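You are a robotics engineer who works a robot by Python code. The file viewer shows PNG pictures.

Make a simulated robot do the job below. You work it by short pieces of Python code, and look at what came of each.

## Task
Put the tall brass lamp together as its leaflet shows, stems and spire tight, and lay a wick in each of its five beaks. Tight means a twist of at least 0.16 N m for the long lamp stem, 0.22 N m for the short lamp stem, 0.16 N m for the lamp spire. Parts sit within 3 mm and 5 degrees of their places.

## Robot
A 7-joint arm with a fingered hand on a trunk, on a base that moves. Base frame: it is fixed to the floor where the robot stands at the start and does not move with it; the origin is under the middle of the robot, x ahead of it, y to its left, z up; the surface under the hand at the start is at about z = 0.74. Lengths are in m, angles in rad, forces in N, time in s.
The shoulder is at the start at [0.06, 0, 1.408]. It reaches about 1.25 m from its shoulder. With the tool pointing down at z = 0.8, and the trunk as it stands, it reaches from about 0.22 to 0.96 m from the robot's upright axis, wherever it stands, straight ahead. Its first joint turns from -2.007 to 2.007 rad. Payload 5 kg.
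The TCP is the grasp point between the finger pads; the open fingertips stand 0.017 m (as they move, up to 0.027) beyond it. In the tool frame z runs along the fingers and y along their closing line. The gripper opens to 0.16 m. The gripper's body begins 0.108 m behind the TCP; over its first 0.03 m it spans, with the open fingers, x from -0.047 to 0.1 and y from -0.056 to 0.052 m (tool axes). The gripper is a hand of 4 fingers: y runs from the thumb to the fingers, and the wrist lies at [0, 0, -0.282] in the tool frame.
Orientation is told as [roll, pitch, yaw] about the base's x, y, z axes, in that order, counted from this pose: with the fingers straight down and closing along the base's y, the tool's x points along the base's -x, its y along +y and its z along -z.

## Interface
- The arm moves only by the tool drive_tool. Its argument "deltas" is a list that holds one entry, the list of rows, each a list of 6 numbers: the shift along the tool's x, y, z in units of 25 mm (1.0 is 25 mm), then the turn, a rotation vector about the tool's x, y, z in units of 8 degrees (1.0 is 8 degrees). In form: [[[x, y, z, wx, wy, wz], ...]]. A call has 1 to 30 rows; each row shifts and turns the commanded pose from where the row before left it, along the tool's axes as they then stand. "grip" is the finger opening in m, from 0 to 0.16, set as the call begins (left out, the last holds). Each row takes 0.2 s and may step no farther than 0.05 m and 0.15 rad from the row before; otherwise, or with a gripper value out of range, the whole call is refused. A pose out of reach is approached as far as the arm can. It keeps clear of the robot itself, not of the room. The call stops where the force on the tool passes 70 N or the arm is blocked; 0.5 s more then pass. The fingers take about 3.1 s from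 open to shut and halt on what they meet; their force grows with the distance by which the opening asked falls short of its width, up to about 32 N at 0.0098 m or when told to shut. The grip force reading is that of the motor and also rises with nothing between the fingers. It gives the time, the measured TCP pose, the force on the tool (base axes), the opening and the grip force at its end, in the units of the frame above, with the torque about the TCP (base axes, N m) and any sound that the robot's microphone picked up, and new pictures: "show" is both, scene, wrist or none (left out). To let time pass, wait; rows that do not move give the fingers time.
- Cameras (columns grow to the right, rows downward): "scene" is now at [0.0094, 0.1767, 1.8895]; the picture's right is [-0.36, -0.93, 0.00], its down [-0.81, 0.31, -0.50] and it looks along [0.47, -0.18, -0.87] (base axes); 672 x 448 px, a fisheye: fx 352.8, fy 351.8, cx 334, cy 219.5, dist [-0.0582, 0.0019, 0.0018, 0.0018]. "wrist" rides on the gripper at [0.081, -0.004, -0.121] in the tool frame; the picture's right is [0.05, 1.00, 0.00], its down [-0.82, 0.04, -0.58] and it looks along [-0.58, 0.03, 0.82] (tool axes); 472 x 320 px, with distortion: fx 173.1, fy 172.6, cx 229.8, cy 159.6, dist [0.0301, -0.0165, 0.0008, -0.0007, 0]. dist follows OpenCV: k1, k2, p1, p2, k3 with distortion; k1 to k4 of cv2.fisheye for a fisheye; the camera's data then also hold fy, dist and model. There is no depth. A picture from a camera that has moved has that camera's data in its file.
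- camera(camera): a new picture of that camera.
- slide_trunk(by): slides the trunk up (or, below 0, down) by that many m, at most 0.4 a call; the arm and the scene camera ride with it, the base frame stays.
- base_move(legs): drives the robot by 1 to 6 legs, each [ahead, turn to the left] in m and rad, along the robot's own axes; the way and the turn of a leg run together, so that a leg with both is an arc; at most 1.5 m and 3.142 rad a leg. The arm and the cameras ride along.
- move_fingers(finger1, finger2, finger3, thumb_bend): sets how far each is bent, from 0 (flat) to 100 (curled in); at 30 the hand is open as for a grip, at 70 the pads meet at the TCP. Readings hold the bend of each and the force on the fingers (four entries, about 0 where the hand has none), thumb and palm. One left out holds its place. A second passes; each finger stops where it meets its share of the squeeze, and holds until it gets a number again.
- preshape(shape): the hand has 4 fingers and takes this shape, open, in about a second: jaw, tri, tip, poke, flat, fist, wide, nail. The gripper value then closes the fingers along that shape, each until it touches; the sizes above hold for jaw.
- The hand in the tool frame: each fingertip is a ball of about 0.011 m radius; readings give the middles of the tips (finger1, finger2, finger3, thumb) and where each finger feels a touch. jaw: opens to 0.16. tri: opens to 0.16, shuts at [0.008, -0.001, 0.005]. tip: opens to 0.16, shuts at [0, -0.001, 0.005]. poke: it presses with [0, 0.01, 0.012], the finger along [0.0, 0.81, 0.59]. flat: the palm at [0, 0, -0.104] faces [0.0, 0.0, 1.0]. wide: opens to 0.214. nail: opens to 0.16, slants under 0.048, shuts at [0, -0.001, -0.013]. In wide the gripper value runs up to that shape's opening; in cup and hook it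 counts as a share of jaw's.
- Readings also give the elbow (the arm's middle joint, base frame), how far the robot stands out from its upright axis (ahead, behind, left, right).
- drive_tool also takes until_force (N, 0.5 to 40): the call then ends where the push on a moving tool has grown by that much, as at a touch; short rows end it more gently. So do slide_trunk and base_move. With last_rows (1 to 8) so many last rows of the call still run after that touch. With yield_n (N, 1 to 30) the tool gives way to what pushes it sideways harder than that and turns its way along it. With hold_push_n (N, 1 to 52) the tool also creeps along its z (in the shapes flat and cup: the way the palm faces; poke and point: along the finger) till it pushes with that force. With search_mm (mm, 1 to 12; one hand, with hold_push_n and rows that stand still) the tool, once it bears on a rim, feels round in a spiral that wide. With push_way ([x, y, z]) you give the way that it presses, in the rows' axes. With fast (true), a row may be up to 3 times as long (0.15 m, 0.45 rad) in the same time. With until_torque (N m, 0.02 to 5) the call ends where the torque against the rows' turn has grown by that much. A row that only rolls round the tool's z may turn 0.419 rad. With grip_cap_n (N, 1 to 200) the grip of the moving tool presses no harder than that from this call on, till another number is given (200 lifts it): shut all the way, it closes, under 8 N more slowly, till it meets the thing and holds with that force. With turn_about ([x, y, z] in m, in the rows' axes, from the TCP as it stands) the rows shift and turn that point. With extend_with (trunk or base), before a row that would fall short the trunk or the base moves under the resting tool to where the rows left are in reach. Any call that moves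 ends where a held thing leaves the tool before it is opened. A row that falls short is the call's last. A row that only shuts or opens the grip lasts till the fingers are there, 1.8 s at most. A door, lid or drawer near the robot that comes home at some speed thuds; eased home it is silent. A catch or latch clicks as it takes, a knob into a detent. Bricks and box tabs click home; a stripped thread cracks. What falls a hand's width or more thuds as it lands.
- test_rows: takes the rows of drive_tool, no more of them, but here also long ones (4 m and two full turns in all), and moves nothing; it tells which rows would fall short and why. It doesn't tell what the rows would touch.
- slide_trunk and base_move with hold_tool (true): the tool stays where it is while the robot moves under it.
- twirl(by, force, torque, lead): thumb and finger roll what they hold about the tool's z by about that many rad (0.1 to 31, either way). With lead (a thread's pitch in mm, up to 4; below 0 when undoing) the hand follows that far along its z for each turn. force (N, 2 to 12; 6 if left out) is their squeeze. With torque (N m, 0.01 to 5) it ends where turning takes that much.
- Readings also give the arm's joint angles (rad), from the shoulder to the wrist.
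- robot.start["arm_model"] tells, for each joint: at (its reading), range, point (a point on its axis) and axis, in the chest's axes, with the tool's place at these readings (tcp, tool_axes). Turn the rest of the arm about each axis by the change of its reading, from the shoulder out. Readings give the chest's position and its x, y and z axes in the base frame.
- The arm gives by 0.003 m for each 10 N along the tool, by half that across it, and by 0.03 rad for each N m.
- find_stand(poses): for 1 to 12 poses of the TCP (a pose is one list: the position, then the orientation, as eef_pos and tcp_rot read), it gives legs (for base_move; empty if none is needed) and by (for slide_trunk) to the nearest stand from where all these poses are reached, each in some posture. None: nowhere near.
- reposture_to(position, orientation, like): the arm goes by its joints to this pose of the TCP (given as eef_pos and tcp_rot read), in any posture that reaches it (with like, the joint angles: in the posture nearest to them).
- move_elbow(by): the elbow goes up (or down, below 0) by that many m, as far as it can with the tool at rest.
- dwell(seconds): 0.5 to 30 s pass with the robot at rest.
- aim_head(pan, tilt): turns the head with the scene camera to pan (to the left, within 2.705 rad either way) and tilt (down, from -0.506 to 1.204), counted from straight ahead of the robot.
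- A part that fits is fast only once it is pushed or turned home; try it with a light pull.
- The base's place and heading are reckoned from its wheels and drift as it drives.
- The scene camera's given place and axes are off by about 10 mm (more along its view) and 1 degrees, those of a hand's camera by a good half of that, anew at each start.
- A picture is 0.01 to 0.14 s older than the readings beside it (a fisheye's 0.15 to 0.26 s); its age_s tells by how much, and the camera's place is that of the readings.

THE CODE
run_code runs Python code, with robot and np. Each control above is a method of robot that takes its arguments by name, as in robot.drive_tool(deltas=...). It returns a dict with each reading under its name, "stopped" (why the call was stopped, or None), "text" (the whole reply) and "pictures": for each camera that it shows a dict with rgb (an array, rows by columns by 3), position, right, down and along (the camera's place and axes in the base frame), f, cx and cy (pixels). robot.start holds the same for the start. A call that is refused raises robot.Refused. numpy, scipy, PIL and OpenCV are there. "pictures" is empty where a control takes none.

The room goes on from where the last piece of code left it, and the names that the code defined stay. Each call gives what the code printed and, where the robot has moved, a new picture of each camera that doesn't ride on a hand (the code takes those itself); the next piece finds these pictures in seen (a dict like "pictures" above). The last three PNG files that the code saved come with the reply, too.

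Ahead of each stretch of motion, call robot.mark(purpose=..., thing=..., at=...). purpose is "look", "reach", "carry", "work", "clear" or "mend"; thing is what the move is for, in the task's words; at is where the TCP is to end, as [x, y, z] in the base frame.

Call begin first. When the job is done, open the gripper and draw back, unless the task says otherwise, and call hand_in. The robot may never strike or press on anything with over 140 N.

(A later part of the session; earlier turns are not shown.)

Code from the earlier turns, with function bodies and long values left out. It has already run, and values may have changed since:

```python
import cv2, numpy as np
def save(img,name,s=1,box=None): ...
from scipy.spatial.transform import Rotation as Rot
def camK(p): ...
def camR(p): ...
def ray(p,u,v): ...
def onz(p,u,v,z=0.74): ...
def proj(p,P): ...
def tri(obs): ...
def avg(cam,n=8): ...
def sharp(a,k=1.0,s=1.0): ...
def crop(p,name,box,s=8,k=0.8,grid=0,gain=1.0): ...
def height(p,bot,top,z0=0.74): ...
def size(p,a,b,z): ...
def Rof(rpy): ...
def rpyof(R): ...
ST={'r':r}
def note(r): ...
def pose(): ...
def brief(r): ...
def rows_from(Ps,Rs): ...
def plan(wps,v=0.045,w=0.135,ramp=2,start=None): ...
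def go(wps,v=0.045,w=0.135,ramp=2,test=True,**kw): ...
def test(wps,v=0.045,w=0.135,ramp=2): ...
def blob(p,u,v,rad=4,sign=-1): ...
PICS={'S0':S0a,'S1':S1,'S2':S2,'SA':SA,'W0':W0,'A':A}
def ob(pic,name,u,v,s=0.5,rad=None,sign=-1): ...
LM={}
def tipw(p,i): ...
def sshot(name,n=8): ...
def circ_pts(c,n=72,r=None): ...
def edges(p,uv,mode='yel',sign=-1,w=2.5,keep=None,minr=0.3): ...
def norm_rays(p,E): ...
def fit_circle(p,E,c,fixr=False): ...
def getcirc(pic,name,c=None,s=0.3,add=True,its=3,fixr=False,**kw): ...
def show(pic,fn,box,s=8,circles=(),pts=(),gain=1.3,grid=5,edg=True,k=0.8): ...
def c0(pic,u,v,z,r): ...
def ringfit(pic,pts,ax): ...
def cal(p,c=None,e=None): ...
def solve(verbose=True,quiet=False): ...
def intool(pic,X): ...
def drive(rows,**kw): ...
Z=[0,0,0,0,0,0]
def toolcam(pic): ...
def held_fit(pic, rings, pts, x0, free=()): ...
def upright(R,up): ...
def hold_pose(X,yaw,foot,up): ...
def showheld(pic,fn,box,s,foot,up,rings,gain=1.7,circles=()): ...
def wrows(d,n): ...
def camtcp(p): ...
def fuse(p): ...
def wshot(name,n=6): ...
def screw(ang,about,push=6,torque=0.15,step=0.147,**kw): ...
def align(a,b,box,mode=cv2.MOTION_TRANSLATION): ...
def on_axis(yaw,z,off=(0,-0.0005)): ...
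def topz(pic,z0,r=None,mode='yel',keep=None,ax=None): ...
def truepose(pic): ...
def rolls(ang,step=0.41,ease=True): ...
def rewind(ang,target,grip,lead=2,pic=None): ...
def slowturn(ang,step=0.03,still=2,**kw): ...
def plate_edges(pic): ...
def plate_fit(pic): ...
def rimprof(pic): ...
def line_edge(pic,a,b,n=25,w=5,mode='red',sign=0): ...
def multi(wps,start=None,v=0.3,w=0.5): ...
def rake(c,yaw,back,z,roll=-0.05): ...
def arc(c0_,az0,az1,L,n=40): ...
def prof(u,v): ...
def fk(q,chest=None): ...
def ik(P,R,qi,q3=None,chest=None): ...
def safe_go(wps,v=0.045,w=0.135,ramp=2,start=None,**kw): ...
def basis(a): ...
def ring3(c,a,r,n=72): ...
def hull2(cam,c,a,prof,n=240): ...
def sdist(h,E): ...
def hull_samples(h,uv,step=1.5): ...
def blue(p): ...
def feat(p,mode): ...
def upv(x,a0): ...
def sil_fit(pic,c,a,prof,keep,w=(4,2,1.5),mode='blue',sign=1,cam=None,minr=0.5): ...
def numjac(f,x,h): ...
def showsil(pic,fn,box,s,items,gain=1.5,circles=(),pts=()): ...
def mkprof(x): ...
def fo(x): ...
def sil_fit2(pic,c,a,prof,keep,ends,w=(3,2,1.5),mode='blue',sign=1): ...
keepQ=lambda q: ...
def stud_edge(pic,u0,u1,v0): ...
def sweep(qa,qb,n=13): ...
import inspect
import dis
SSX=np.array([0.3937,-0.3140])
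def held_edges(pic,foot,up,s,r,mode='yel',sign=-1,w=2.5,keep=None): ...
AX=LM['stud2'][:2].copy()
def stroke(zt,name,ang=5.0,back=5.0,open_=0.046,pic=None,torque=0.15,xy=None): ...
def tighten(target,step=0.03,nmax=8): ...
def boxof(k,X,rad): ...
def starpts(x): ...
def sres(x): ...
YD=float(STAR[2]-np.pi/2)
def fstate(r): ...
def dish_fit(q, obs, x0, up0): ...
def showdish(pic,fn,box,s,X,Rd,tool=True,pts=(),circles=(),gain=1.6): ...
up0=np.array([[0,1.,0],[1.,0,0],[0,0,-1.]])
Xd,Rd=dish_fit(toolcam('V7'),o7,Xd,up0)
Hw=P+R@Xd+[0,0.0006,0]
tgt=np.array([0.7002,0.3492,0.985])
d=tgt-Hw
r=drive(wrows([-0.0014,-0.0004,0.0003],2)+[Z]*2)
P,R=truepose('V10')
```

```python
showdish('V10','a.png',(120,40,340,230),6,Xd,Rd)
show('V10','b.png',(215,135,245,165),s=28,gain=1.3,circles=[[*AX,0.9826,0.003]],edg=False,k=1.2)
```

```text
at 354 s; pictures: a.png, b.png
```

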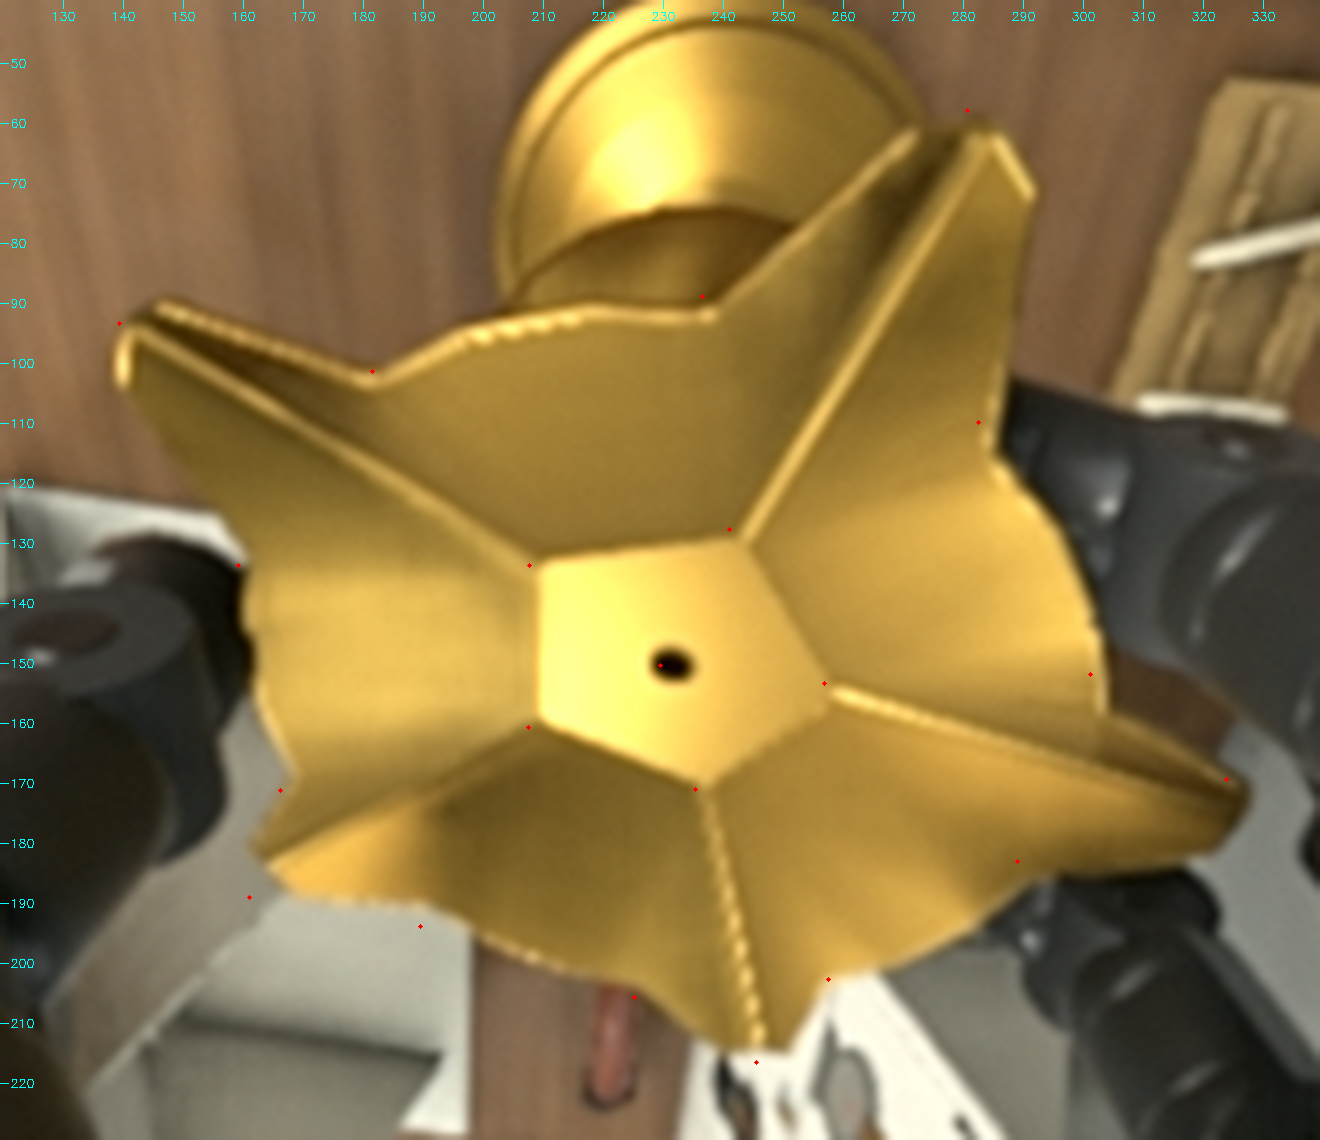

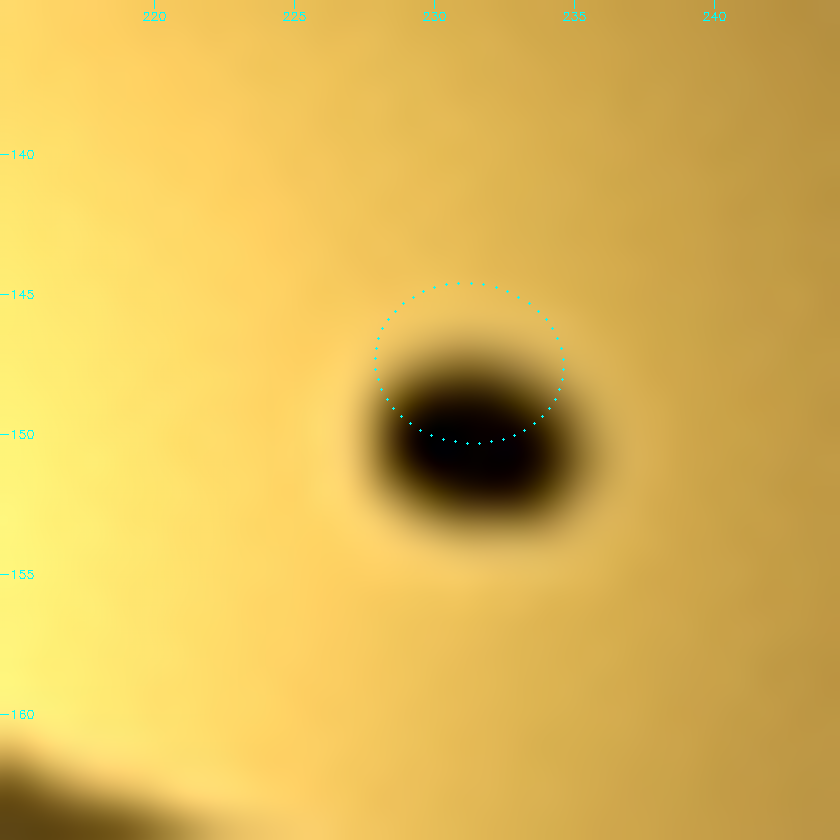

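```python
o10=dict(f=[(243.3,130),(258,155),(236.8,170.7),(209.3,159.3),(209.3,133)],t=[(282.5,60),(327.3,171.5),(246.3,214.5),(162.5,184),(140.5,93.5)],n=[(239,91.7),(285,115),(304,157.5),(290.7,186.3),(257.3,202.8),(225,203.7),(190,190.3),(168.7,169),(182.5,102.7)],h=[(231.5,150.3)])
Xd2,Rd2=dish_fit(toolcam('V10'),o10,Xd,up0)
getcirc('V10','brim2',add=True,mode='yel',w=2.5,keep=lambda q:(q[1]<84 and q[0]<235) or q[1]<52)
getcirc('V9','brim2',add=True,mode='yel',w=2.5,keep=lambda q:(q[1]<84 and q[0]<235) or q[1]<52)
solve(verbose=False,quiet=True)
for k,X_,R_ in(('V8',Xd,Rd),('V9',Xd,Rd),('V10',Xd2,Rd2)):
    P,R=truepose(k); print(k,P,'hole',P+R@X_,'up',R@R_[:,2])
for k in ('V7','V8','V9','V10'): print(k,blob(PICS[k],230.5,150.3,6,-1))
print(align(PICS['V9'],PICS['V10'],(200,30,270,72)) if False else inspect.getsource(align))
# short stem's stud, from the stored pictures
for k in ['T2','U4','U5']: print(k,[ (z,proj(cal(PICS[k]),[*(SSX if k=='T2' else (0.7002,0.3492)),z+(0.8106 if k=='T2' else 0.9706)])[0].round(1)) for z in (0,0.010,0.012,0.014)])
show('U5','a.png',(215,150,260,195),s=18,gain=1.5,circles=[[0.7002,0.3492,0.9826,0.003],[0.7002,0.3492,0.9706,0.0167],[0.7002,0.3492,0.9706,0.003]],edg=False,k=1.2)
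show('V0','b.png',(300,60,440,170),s=8,gain=1.5,circles=[[0.7002,0.3492,0.9826,0.003],[0.7002,0.3492,0.9706,0.0167]],edg=False,k=1.2)
```

```text
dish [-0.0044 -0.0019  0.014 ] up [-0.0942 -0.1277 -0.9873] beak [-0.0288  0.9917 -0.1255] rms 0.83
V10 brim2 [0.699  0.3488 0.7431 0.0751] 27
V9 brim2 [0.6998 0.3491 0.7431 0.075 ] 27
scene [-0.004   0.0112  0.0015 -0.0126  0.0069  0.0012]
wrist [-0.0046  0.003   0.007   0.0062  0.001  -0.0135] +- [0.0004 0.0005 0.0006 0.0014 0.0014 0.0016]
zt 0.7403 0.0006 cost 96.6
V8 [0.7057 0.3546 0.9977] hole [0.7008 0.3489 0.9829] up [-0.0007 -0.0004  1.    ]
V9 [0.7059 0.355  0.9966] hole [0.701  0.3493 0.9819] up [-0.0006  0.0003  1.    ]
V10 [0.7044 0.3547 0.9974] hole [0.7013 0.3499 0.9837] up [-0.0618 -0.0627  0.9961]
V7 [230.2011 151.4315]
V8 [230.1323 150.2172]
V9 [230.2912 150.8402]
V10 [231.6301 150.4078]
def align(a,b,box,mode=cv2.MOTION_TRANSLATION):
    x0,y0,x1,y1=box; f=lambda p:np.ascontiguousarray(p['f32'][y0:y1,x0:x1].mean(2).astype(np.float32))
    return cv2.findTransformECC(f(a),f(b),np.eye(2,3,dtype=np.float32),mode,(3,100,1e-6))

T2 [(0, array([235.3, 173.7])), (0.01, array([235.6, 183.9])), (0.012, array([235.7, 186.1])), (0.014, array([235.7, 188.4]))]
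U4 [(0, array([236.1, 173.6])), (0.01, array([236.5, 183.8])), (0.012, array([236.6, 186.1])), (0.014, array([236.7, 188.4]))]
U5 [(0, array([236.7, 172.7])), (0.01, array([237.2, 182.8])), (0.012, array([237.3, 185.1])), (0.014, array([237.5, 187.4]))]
at 354 s; pictures: a.png, b.png
```

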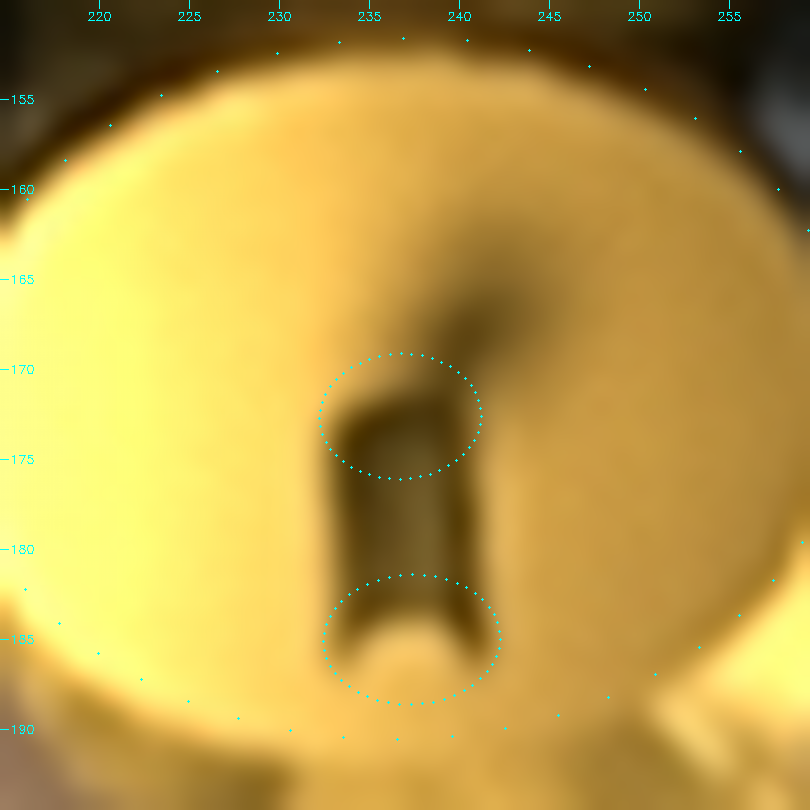

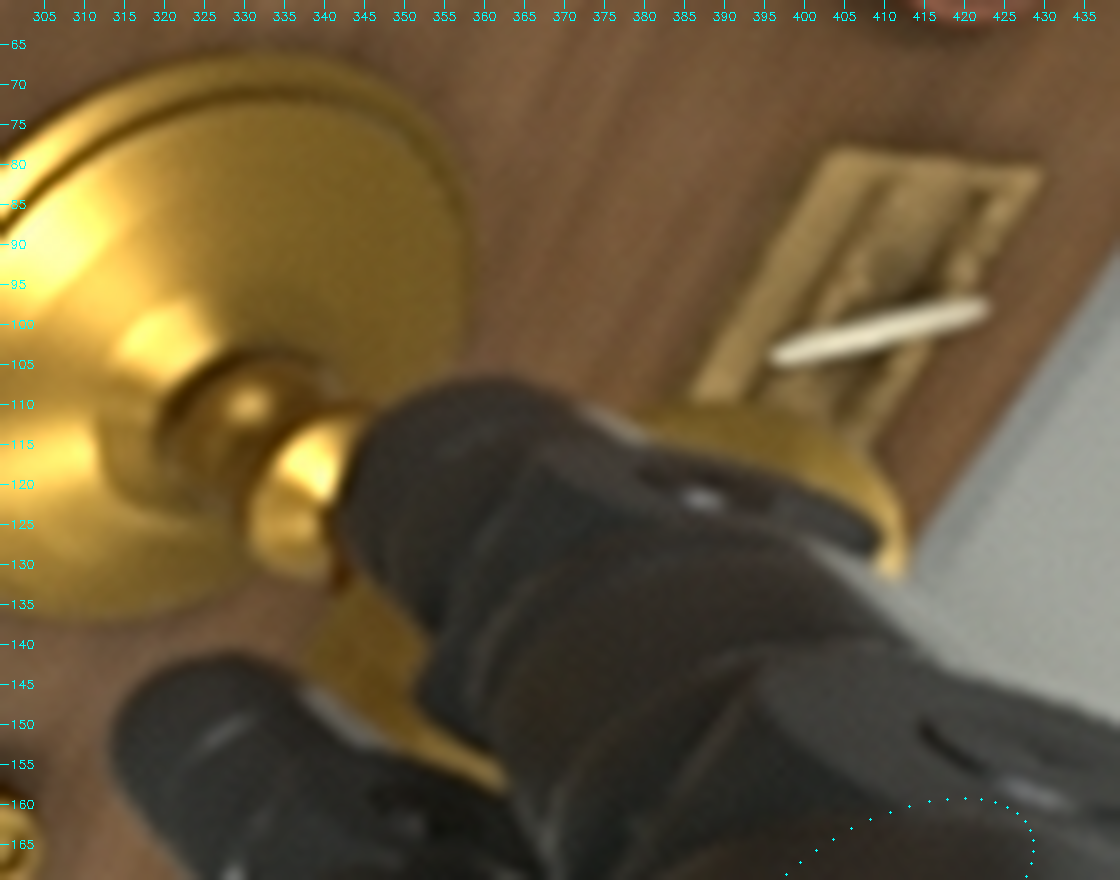

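```python
P,R=truepose('V10'); Rt=upright(R,Rd2[:,2]); print(rpyof(Rt))
H0=P+R@Xd2; H1=np.array([0.6999,0.3489,0.9852])
from scipy.spatial.transform import Slerp
sl=Slerp([0,1],Rot.from_matrix([R,Rt])); ts=[0,.1,.35,.65,.9,1]
Rs=[sl(t).as_matrix() for t in ts]; Ps=[H0+(H1-H0)*min(1,t*2.5)-Rk@Xd2 for t,Rk in zip(ts,Rs)]
r=drive(rows_from(Ps,Rs)+[Z]*2); fstate(r)
wshot('V11',8); showdish('V11','a.png',(120,20,340,230),6,Xd2,Rd2,circles=[[*AX,0.909,0.0466],LM['brim2'],[0.6999,0.3492,0.9836,0.0025]])
```

```text
[-0.1286 -0.0944 -1.6117]
t 356.2 stop None pos [0.7054, 0.3539, 0.9978] rot [-0.126, -0.093, -1.614] F [-2.0, 0.0, -0.8] T [0.01, 0.05, -0.05] w 0.0963 ff 1.3 q [-0.403, 0.724, 0.166, 1.384, -0.126, 1.201, 0.639]
   | mean force: [-1.2, 0.2, -0.13]
   | touch: [-, -, [-0.0285, 0.0452, -0.015], [0.0003, -0.0575, 0.0092]]
   | joints allow a turn about the tool's z of: [3.142, -4.189]
356.2 [[0.0299, 0.0392, 0.0063], [-0.0007, 0.0936, 0.0046], [-0.0301, 0.0395, 0.0064], [0.0005, -0.0678, 0.0041]] [56.0, 28.0, 56.0, 46.0] [0.3, 0.0, 0.6, 0.0, 1.6, 0.0] F [-2.0, 0.0, -0.8] ['mean force: [-1.2, 0.2, -0.13]', 'touch: [-, -, [-0.0285, 0.0452, -0.015], [0.0003, -0.0575, 0.0092]]']
at 356 s; pictures: scene, a.png
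```

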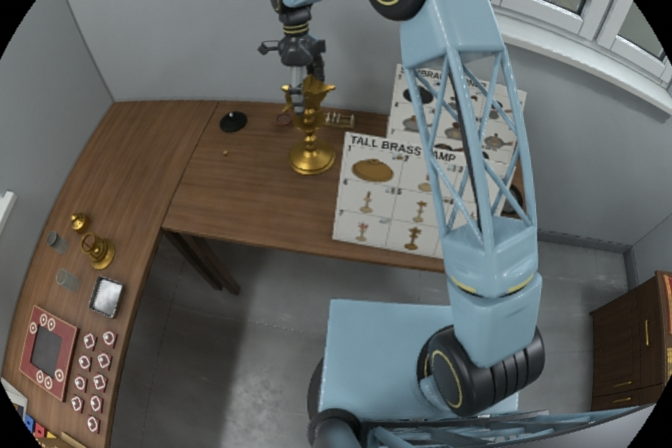

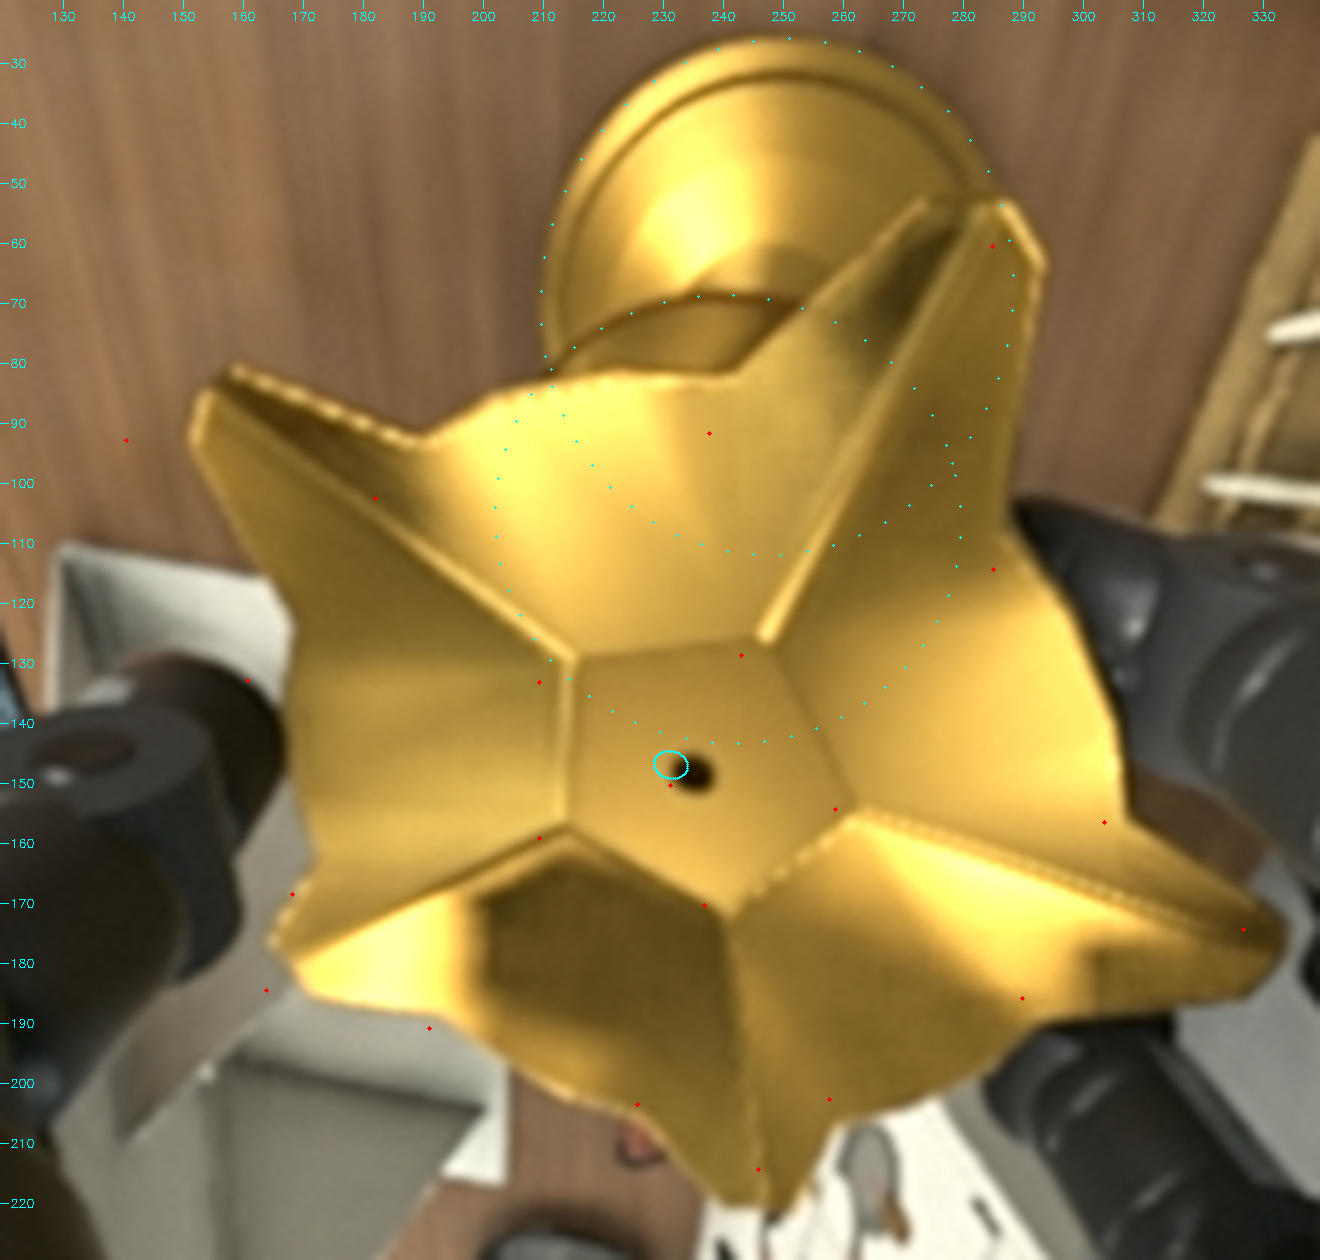

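```python
o11=dict(f=[(247.3,126),(262.5,155.3),(240.5,171.5),(213.7,157),(214.3,128.8)],t=[(284,52.5),(333.5,176),(246.5,220.7),(167,180),(154.5,84.5)],n=[(242,82),(287.5,107.5),(308,156.5),(292.5,190.3),(258.7,207),(225.5,205),(193,188.7),(172,163.5),(168.3,122),(189.5,92.8)],h=[(234.8,148.3)])
Xd3,Rd3=dish_fit(toolcam('V11'),o11,Xd2,up0)
getcirc('V11','brim2',add=True,mode='yel',w=2.5,keep=lambda q:(q[1]<76 and q[0]<235) or q[1]<46)
solve(verbose=False,quiet=True)
P,R=truepose('V11'); print(P,'hole',P+R@Xd3,'up',R@Rd3[:,2],np.degrees(np.arccos((R@Rd3[:,2])[2])))
sshot('SV11',10)
show('V11','a.png',(220,135,250,165),s=28,gain=1.6,circles=[[0.6999,0.3492,0.9836,0.0025]],edg=False,k=1.2)
showdish('SV11','b.png',(275,55,345,135),12,P+R@Xd3,R@Rd3,tool=False,pts=[[*AX,0.9836]],circles=[[*AX,0.909,0.0466],[*AX,0.9706,0.0167]],gain=1.3)
showdish('V11','c.png',(120,20,340,230),5,Xd3,Rd3,circles=[[*AX,0.909,0.0466],LM['brim2']])
```

```text
dish [-0.0036  0.0017  0.0152] up [ 0.0307 -0.2538 -0.9668] beak [-0.0258  0.9667 -0.2546] rms 0.86
V11 brim2 [0.6999 0.3493 0.7433 0.0749] 28
scene [-0.004   0.0112  0.0016 -0.0126  0.0069  0.0012]
wrist [-0.0046  0.003   0.0071  0.0062  0.001  -0.0135] +- [0.0004 0.0005 0.0006 0.0014 0.0014 0.0016]
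zt 0.7403 0.0006 cost 96.7
[0.7045 0.3547 0.9978] hole [0.704  0.3497 0.9829] up [-0.1234  0.1282  0.984 ] 10.250843107716689
at 356 s; pictures: a.png, b.png, c.png
```

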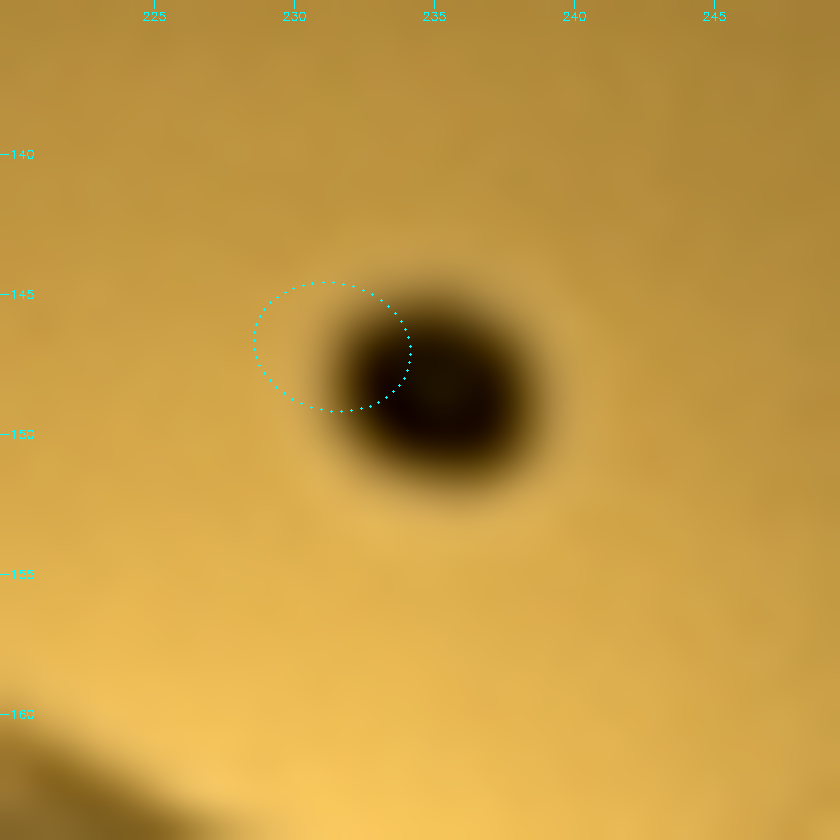

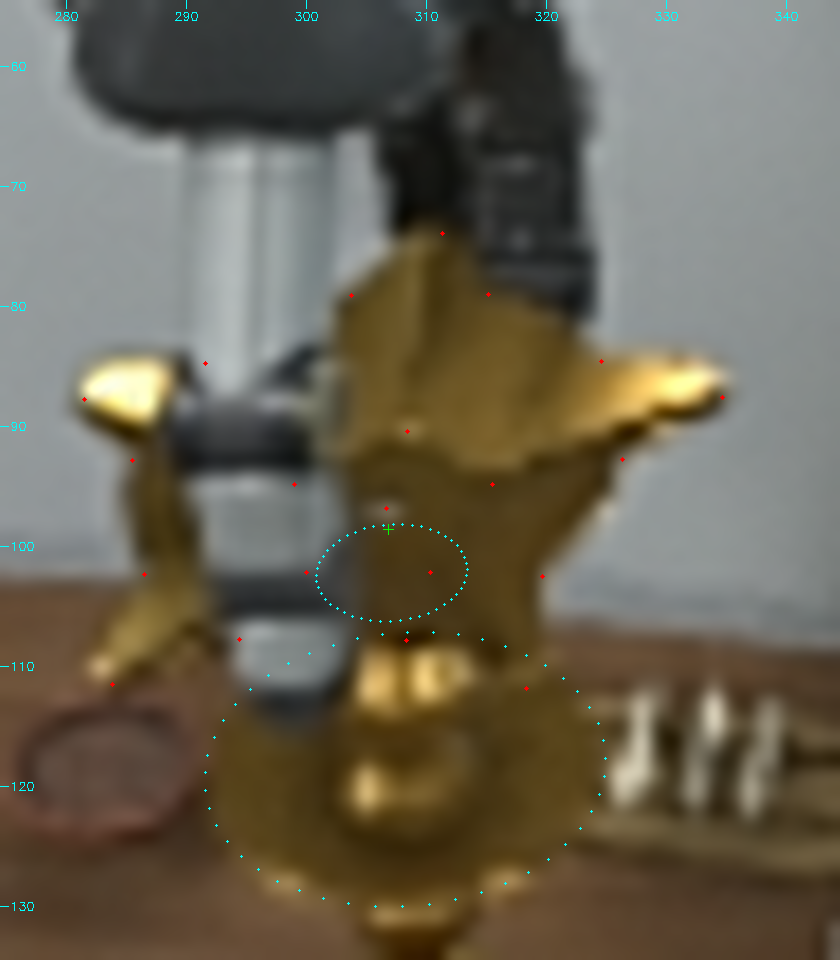

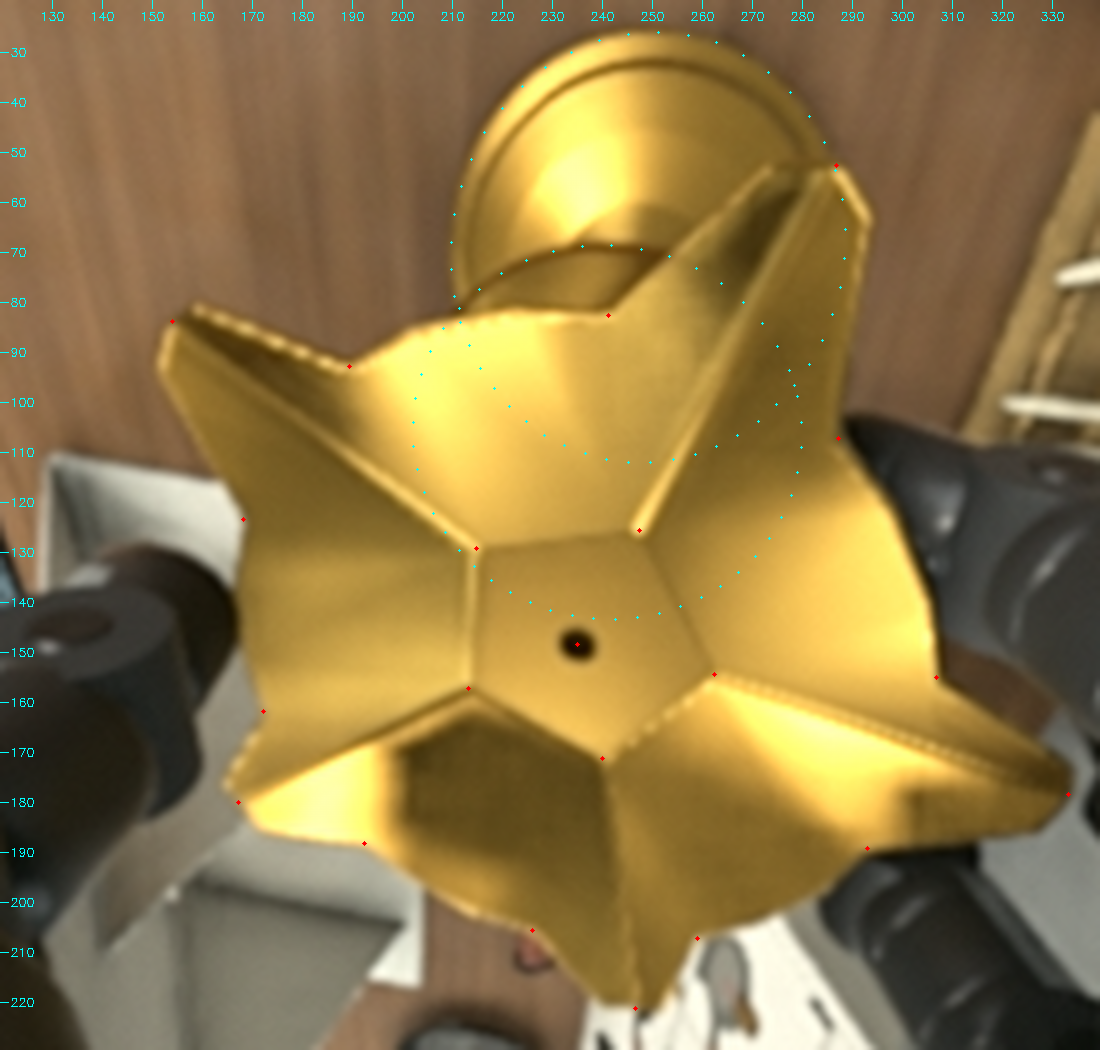

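```python
robot.mark(purpose='mend',thing='star oil dish',at=[0.7176,0.35,0.995])
r=note(robot.move_fingers(thumb_bend=36)); fstate(r)
wshot('V12',6); showdish('V12','a.png',(120,20,340,230),6,Xd3,Rd3,circles=[[*AX,0.909,0.0466],LM['brim2'],[0.6999,0.3492,0.9836,0.0025]])
```

```text
357.5 [[0.0301, 0.0382, 0.0071], [-0.0007, 0.0936, 0.0046], [-0.0301, 0.0395, 0.0064], [0.0004, -0.0834, 0.0038]] [56.0, 28.0, 56.0, 37.0] [0.2, 0.0, 0.1, 0.0, 0.0, 0.0] F [0.4, 0.1, 0.2] ['mean force: [-0.02, 0.24, -0.03]']
at 357 s; pictures: scene, a.png
```

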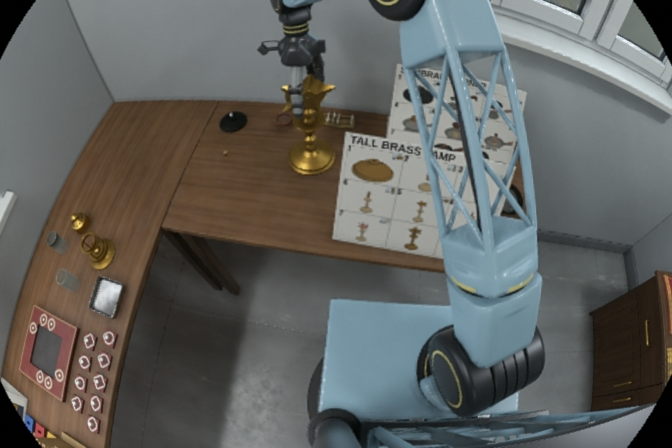

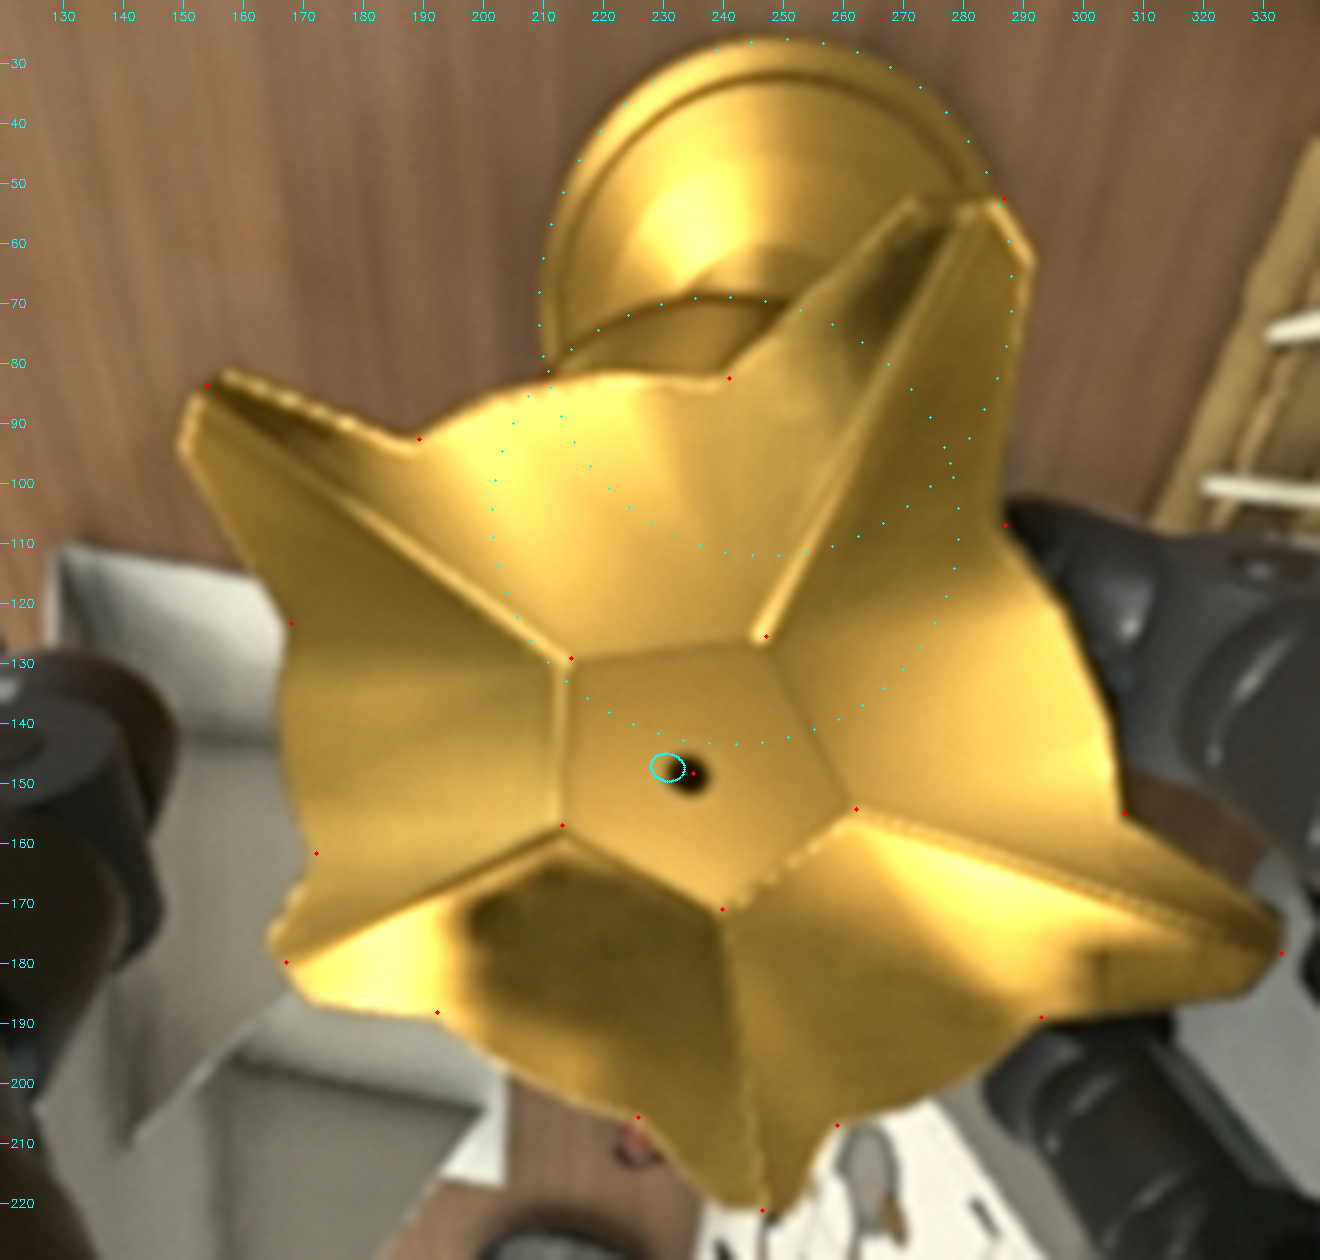

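```python
P0,R0=truepose('V12'); R1=Rof([0.015,0,YD]); P1=np.array([0.7035,0.3497,0.9832])-R1@np.array([-0.001,-0.0136,0.0116]); print(P0,P1)
sl=Slerp([0,1],Rot.from_matrix([R0,R1])); ts=[0,.04,.12,.22,.32,.42,.5]
r=drive(rows_from([P0+(P1-P0)*t for t in ts],[sl(t).as_matrix() for t in ts])+[Z]); fstate(r)
wshot('V13',6); showdish('V13','a.png',(120,20,340,230),6,Xd3,Rd3,circles=[[*AX,0.909,0.0466],LM['brim2'],[0.6999,0.3492,0.9836,0.0025]])
```

```text
[0.705  0.355  0.9974] [0.704  0.3346 0.9929]
Traceback (most recent call last):
  File "code143", line 3, in <module>
    r=drive(rows_from([P0+(P1-P0)*t for t in ts],[sl(t).as_matrix() for t in ts])+[Z]); fstate(r)
  File "code18", line 3, in drive
    r=note(robot.drive_tool(deltas=[[list(map(float,x)) for x in rows]],**kw)); brief(r); return r
           ~~~~~~~~~~~~~~~~^^^^^^^^^^^^^^^^^^^^^^^^^^^^^^^^^^^^^^^^^^^^^^^^^^
Refused: row 3 steps farther than a row can; nothing moved
at 357 s; pictures: scene
```

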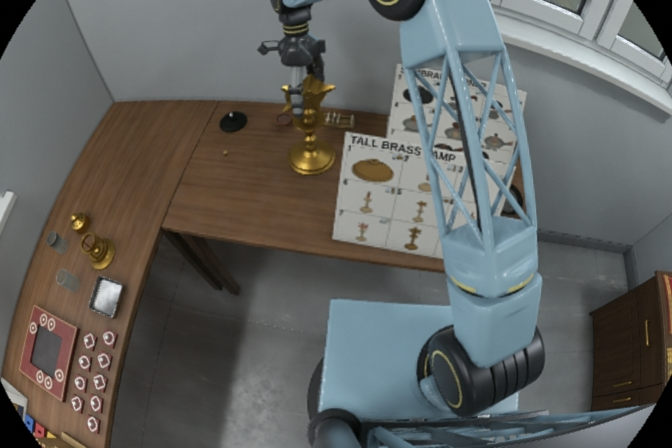

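```python
R0=np.diag([-1.,1,-1])
import types,builtins
G=globals(); used={}
def gl(code):
    s={i.argval for i in dis.get_instructions(code) if i.opname=='LOAD_GLOBAL'}
    for c_ in code.co_consts:
        if isinstance(c_,types.CodeType): s|=gl(c_)
    return s
for n_,f_ in list(G.items()):
    if isinstance(f_,types.FunctionType) and f_.__globals__ is G:
        for g_ in gl(f_.__code__):
            if g_ in G and not callable(G[g_]) and not isinstance(G[g_],types.ModuleType): used.setdefault(g_,[]).append(n_)
print(used)
print(pose(),rpyof(pose()[1]),ST['r']['tcp_rot'])
```

```text
{'robot': ['avg', 'go', 'test', 'drive', 'safe_go', 'tighten'], 'R0': ['Rof', 'rpyof'], 'ST': ['note', 'pose', 'wshot', 'sshot', 'fk'], 'PICS': ['wshot', 'ob', 'solve', 'sshot', 'getcirc', 'show', 'c0', 'ringfit', 'intool', 'toolcam', 'topz', 'truepose', 'plate_edges', 'plate_fit', 'rimprof', 'line_edge', 'sil_fit', 'sil_fit2', 'stud_edge', 'boxof', 'sres', 'showdish'], 'CAL': ['cal', 'solve'], 'OBS': ['ob', 'solve'], 'SW': ['solve'], 'SS': ['solve'], 'COAX': ['solve'], 'ZT': ['solve'], 'CIRC': ['solve', 'getcirc'], 'FIX': ['solve'], 'ZP': ['solve'], 'TIPS': ['solve'], 'SD': ['solve'], 'LM': ['solve', 'getcirc', 'topz', 'plate_fit'], 'EDG': ['getcirc', 'show', 'topz', 'plate_fit', 'sil_fit', 'sil_fit2'], 'RT': ['camtcp', 'fuse'], 'OT': ['camtcp', 'fuse'], 'AX': ['on_axis', 'topz', 'sweep', 'stroke'], 'Z': ['rewind', 'slowturn', 'stroke'], 'p': ['prof'], 'PC': ['prof'], 'q0': ['fk'], 'Pj': ['fk'], 'AM': ['fk'], 'Aj': ['fk'], 'QR': ['ik'], 'Eo2': ['fo'], 'cam': ['fo'], 'HP': ['sweep'], 'SOBS': ['sres'], 'SM0': ['dish_fit', 'showdish']}
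(array([0.7059, 0.3541, 0.9974]), array([[ 0.043 ,  0.9906, -0.1295],
       [ 0.9947, -0.0545, -0.0866],
       [-0.0929, -0.1251, -0.9878]])) [-0.126 -0.093 -1.614] [-0.126, -0.093, -1.614]
at 357 s; pictures: none, as the robot has not moved
```

```python
def Rof(rpy): return Rot.from_euler('xyz',rpy).as_matrix()@np.diag([-1.,1,-1])
def rpyof(R): return Rot.from_matrix(R@np.diag([-1.,1,-1])).as_euler('xyz')
Pa,Ra=truepose('V12'); Rb=Rof([0.015,0,YD]); Pb=np.array([0.7035,0.3497,0.9832])-Rb@np.array([-0.001,-0.0136,0.0116]); print(Pa,rpyof(Ra),Pb,rpyof(Rb))
assert np.linalg.norm(Pb-Pa)<0.016 and abs(Pb[0]-0.717)<0.002
sl=Slerp([0,1],Rot.from_matrix([Ra,Rb])); ts=[0,.04,.12,.22,.32,.42,.5]
r=drive(rows_from([Pa+(Pb-Pa)*t for t in ts],[sl(t).as_matrix() for t in ts])+[Z]); fstate(r)
wshot('V13',6); showdish('V13','a.png',(120,20,340,230),6,Xd3,Rd3,circles=[[*AX,0.909,0.0466],LM['brim2'],[0.6999,0.3492,0.9836,0.0025]])
```

```text
[0.705  0.355  0.9974] [-0.127  -0.093  -1.6137] [0.717  0.3501 0.995 ] [ 0.015  0.    -1.613]
t 359.0 stop None pos [0.7097, 0.3517, 0.9973] rot [-0.061, -0.046, -1.615] F [0.1, 0.3, -0.5] T [-0.01, -0.01, -0.01] w 0.1186 ff 0.0 q [-0.389, 0.686, 0.168, 1.454, -0.126, 1.087, 0.634]
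   | joints allow a turn about the tool's z of: [3.142, -4.189]
359.0 [[0.0301, 0.0382, 0.0071], [-0.0007, 0.0936, 0.0046], [-0.0301, 0.0395, 0.0064], [0.0001, -0.0912, 0.0027]] [56.0, 28.0, 56.0, 35.0] [0.2, 0.1, 0.1, 0.0, 0.0, 0.0] F [0.1, 0.3, -0.5] []
at 359 s; pictures: scene, a.png
```

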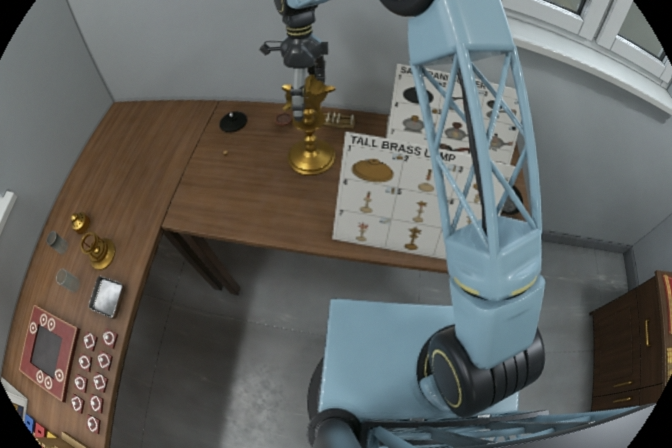

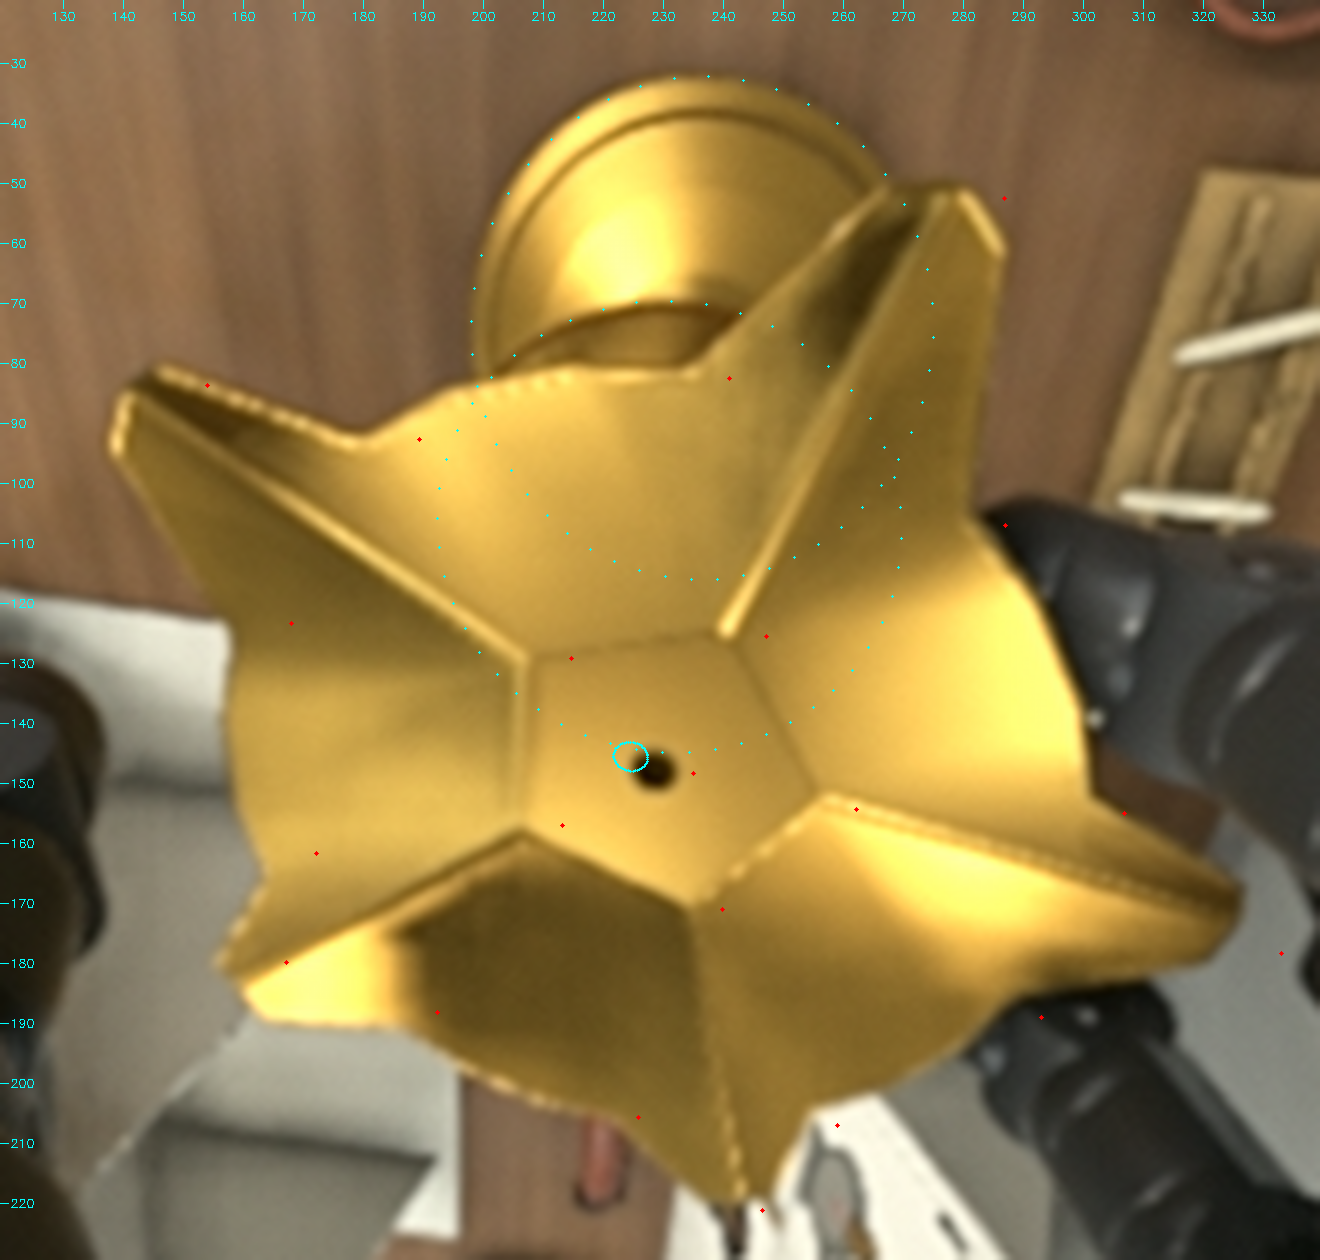

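```python
o13=dict(f=[(240.5,125),(256.5,152.5),(234.5,170.5),(206.3,157.7),(206.3,128.5)],t=[(277.5,50.5),(326.5,170),(242.5,220.5),(158,184),(141,84.5)],n=[(235.5,81),(281,105),(301,152.5),(287.5,186.5),(254.5,205),(220.5,205),(186,190.5),(163.7,165.5),(158,124.5),(179.5,92.8)],h=[(228.3,147.7)])
Xd4,Rd4=dish_fit(toolcam('V13'),o13,Xd3-[0,0.005,0],up0)
def brimfix(pic,keep=lambda q:(q[1]<76 and q[0]<235) or q[1]<46):
    getcirc(pic,'brim2',add=True,mode='yel',w=2.5,keep=keep); solve(verbose=False,quiet=True)
brimfix('V13')
P,R=truepose('V13'); print(P,'hole',P+R@Xd4,'up',R@Rd4[:,2],np.degrees(np.arccos((R@Rd4[:,2])[2])))
```

```text
dish [-0.0027 -0.0045  0.014 ] up [ 0.0257 -0.1628 -0.9863] beak [-0.0284  0.9861 -0.1635] rms 0.74
V13 brim2 [0.6997 0.349  0.7432 0.0749] 26
scene [-0.004   0.0112  0.0016 -0.0126  0.0069  0.0012]
wrist [-0.0046  0.003   0.0071  0.0062  0.001  -0.0135] +- [0.0004 0.0005 0.0006 0.0014 0.0014 0.0016]
zt 0.7403 0.0006 cost 96.9
[0.7094 0.3523 0.997 ] hole [0.7039 0.3493 0.9834] up [-0.0995  0.0748  0.9922] 7.1527135779837
at 359 s; pictures: none, as the robot has not moved
```

```python
Pa,Ra=truepose('V13'); Rb=Rof([0.015,0.015,YD]); Pb=np.array([0.716,0.3500,0.9952])
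sl=Slerp([0,1],Rot.from_matrix([Ra,Rb])); ts=[0,.08,.24,.44,.64,.84,1]
r=drive(rows_from([Pa+(Pb-Pa)*t for t in ts],[sl(t).as_matrix() for t in ts])+[Z]); fstate(r)
wshot('V14',6); showdish('V14','a.png',(120,20,340,230),6,Xd4,Rd4,circles=[[*AX,0.909,0.0466],LM['brim2'],[0.6999,0.3492,0.9836,0.0025]])
```

```text
t 360.5 stop None pos [0.7169, 0.3502, 0.9943] rot [0.017, 0.011, -1.61] F [-1.1, -0.6, -0.2] T [0.01, 0.03, 0.02] w 0.1183 ff 0.1 q [-0.372, 0.649, 0.173, 1.527, -0.126, 0.958, 0.62]
   | joints allow a turn about the tool's z of: [3.142, -4.189]
360.5 [[0.0301, 0.0382, 0.0071], [-0.0007, 0.0936, 0.0046], [-0.0301, 0.0395, 0.0064], [0.0001, -0.0912, 0.0027]] [56.0, 28.0, 55.0, 35.0] [0.4, 0.1, 0.2, 0.1, 0.0, 0.0] F [-1.1, -0.6, -0.2] []
at 361 s; pictures: scene, a.png
```

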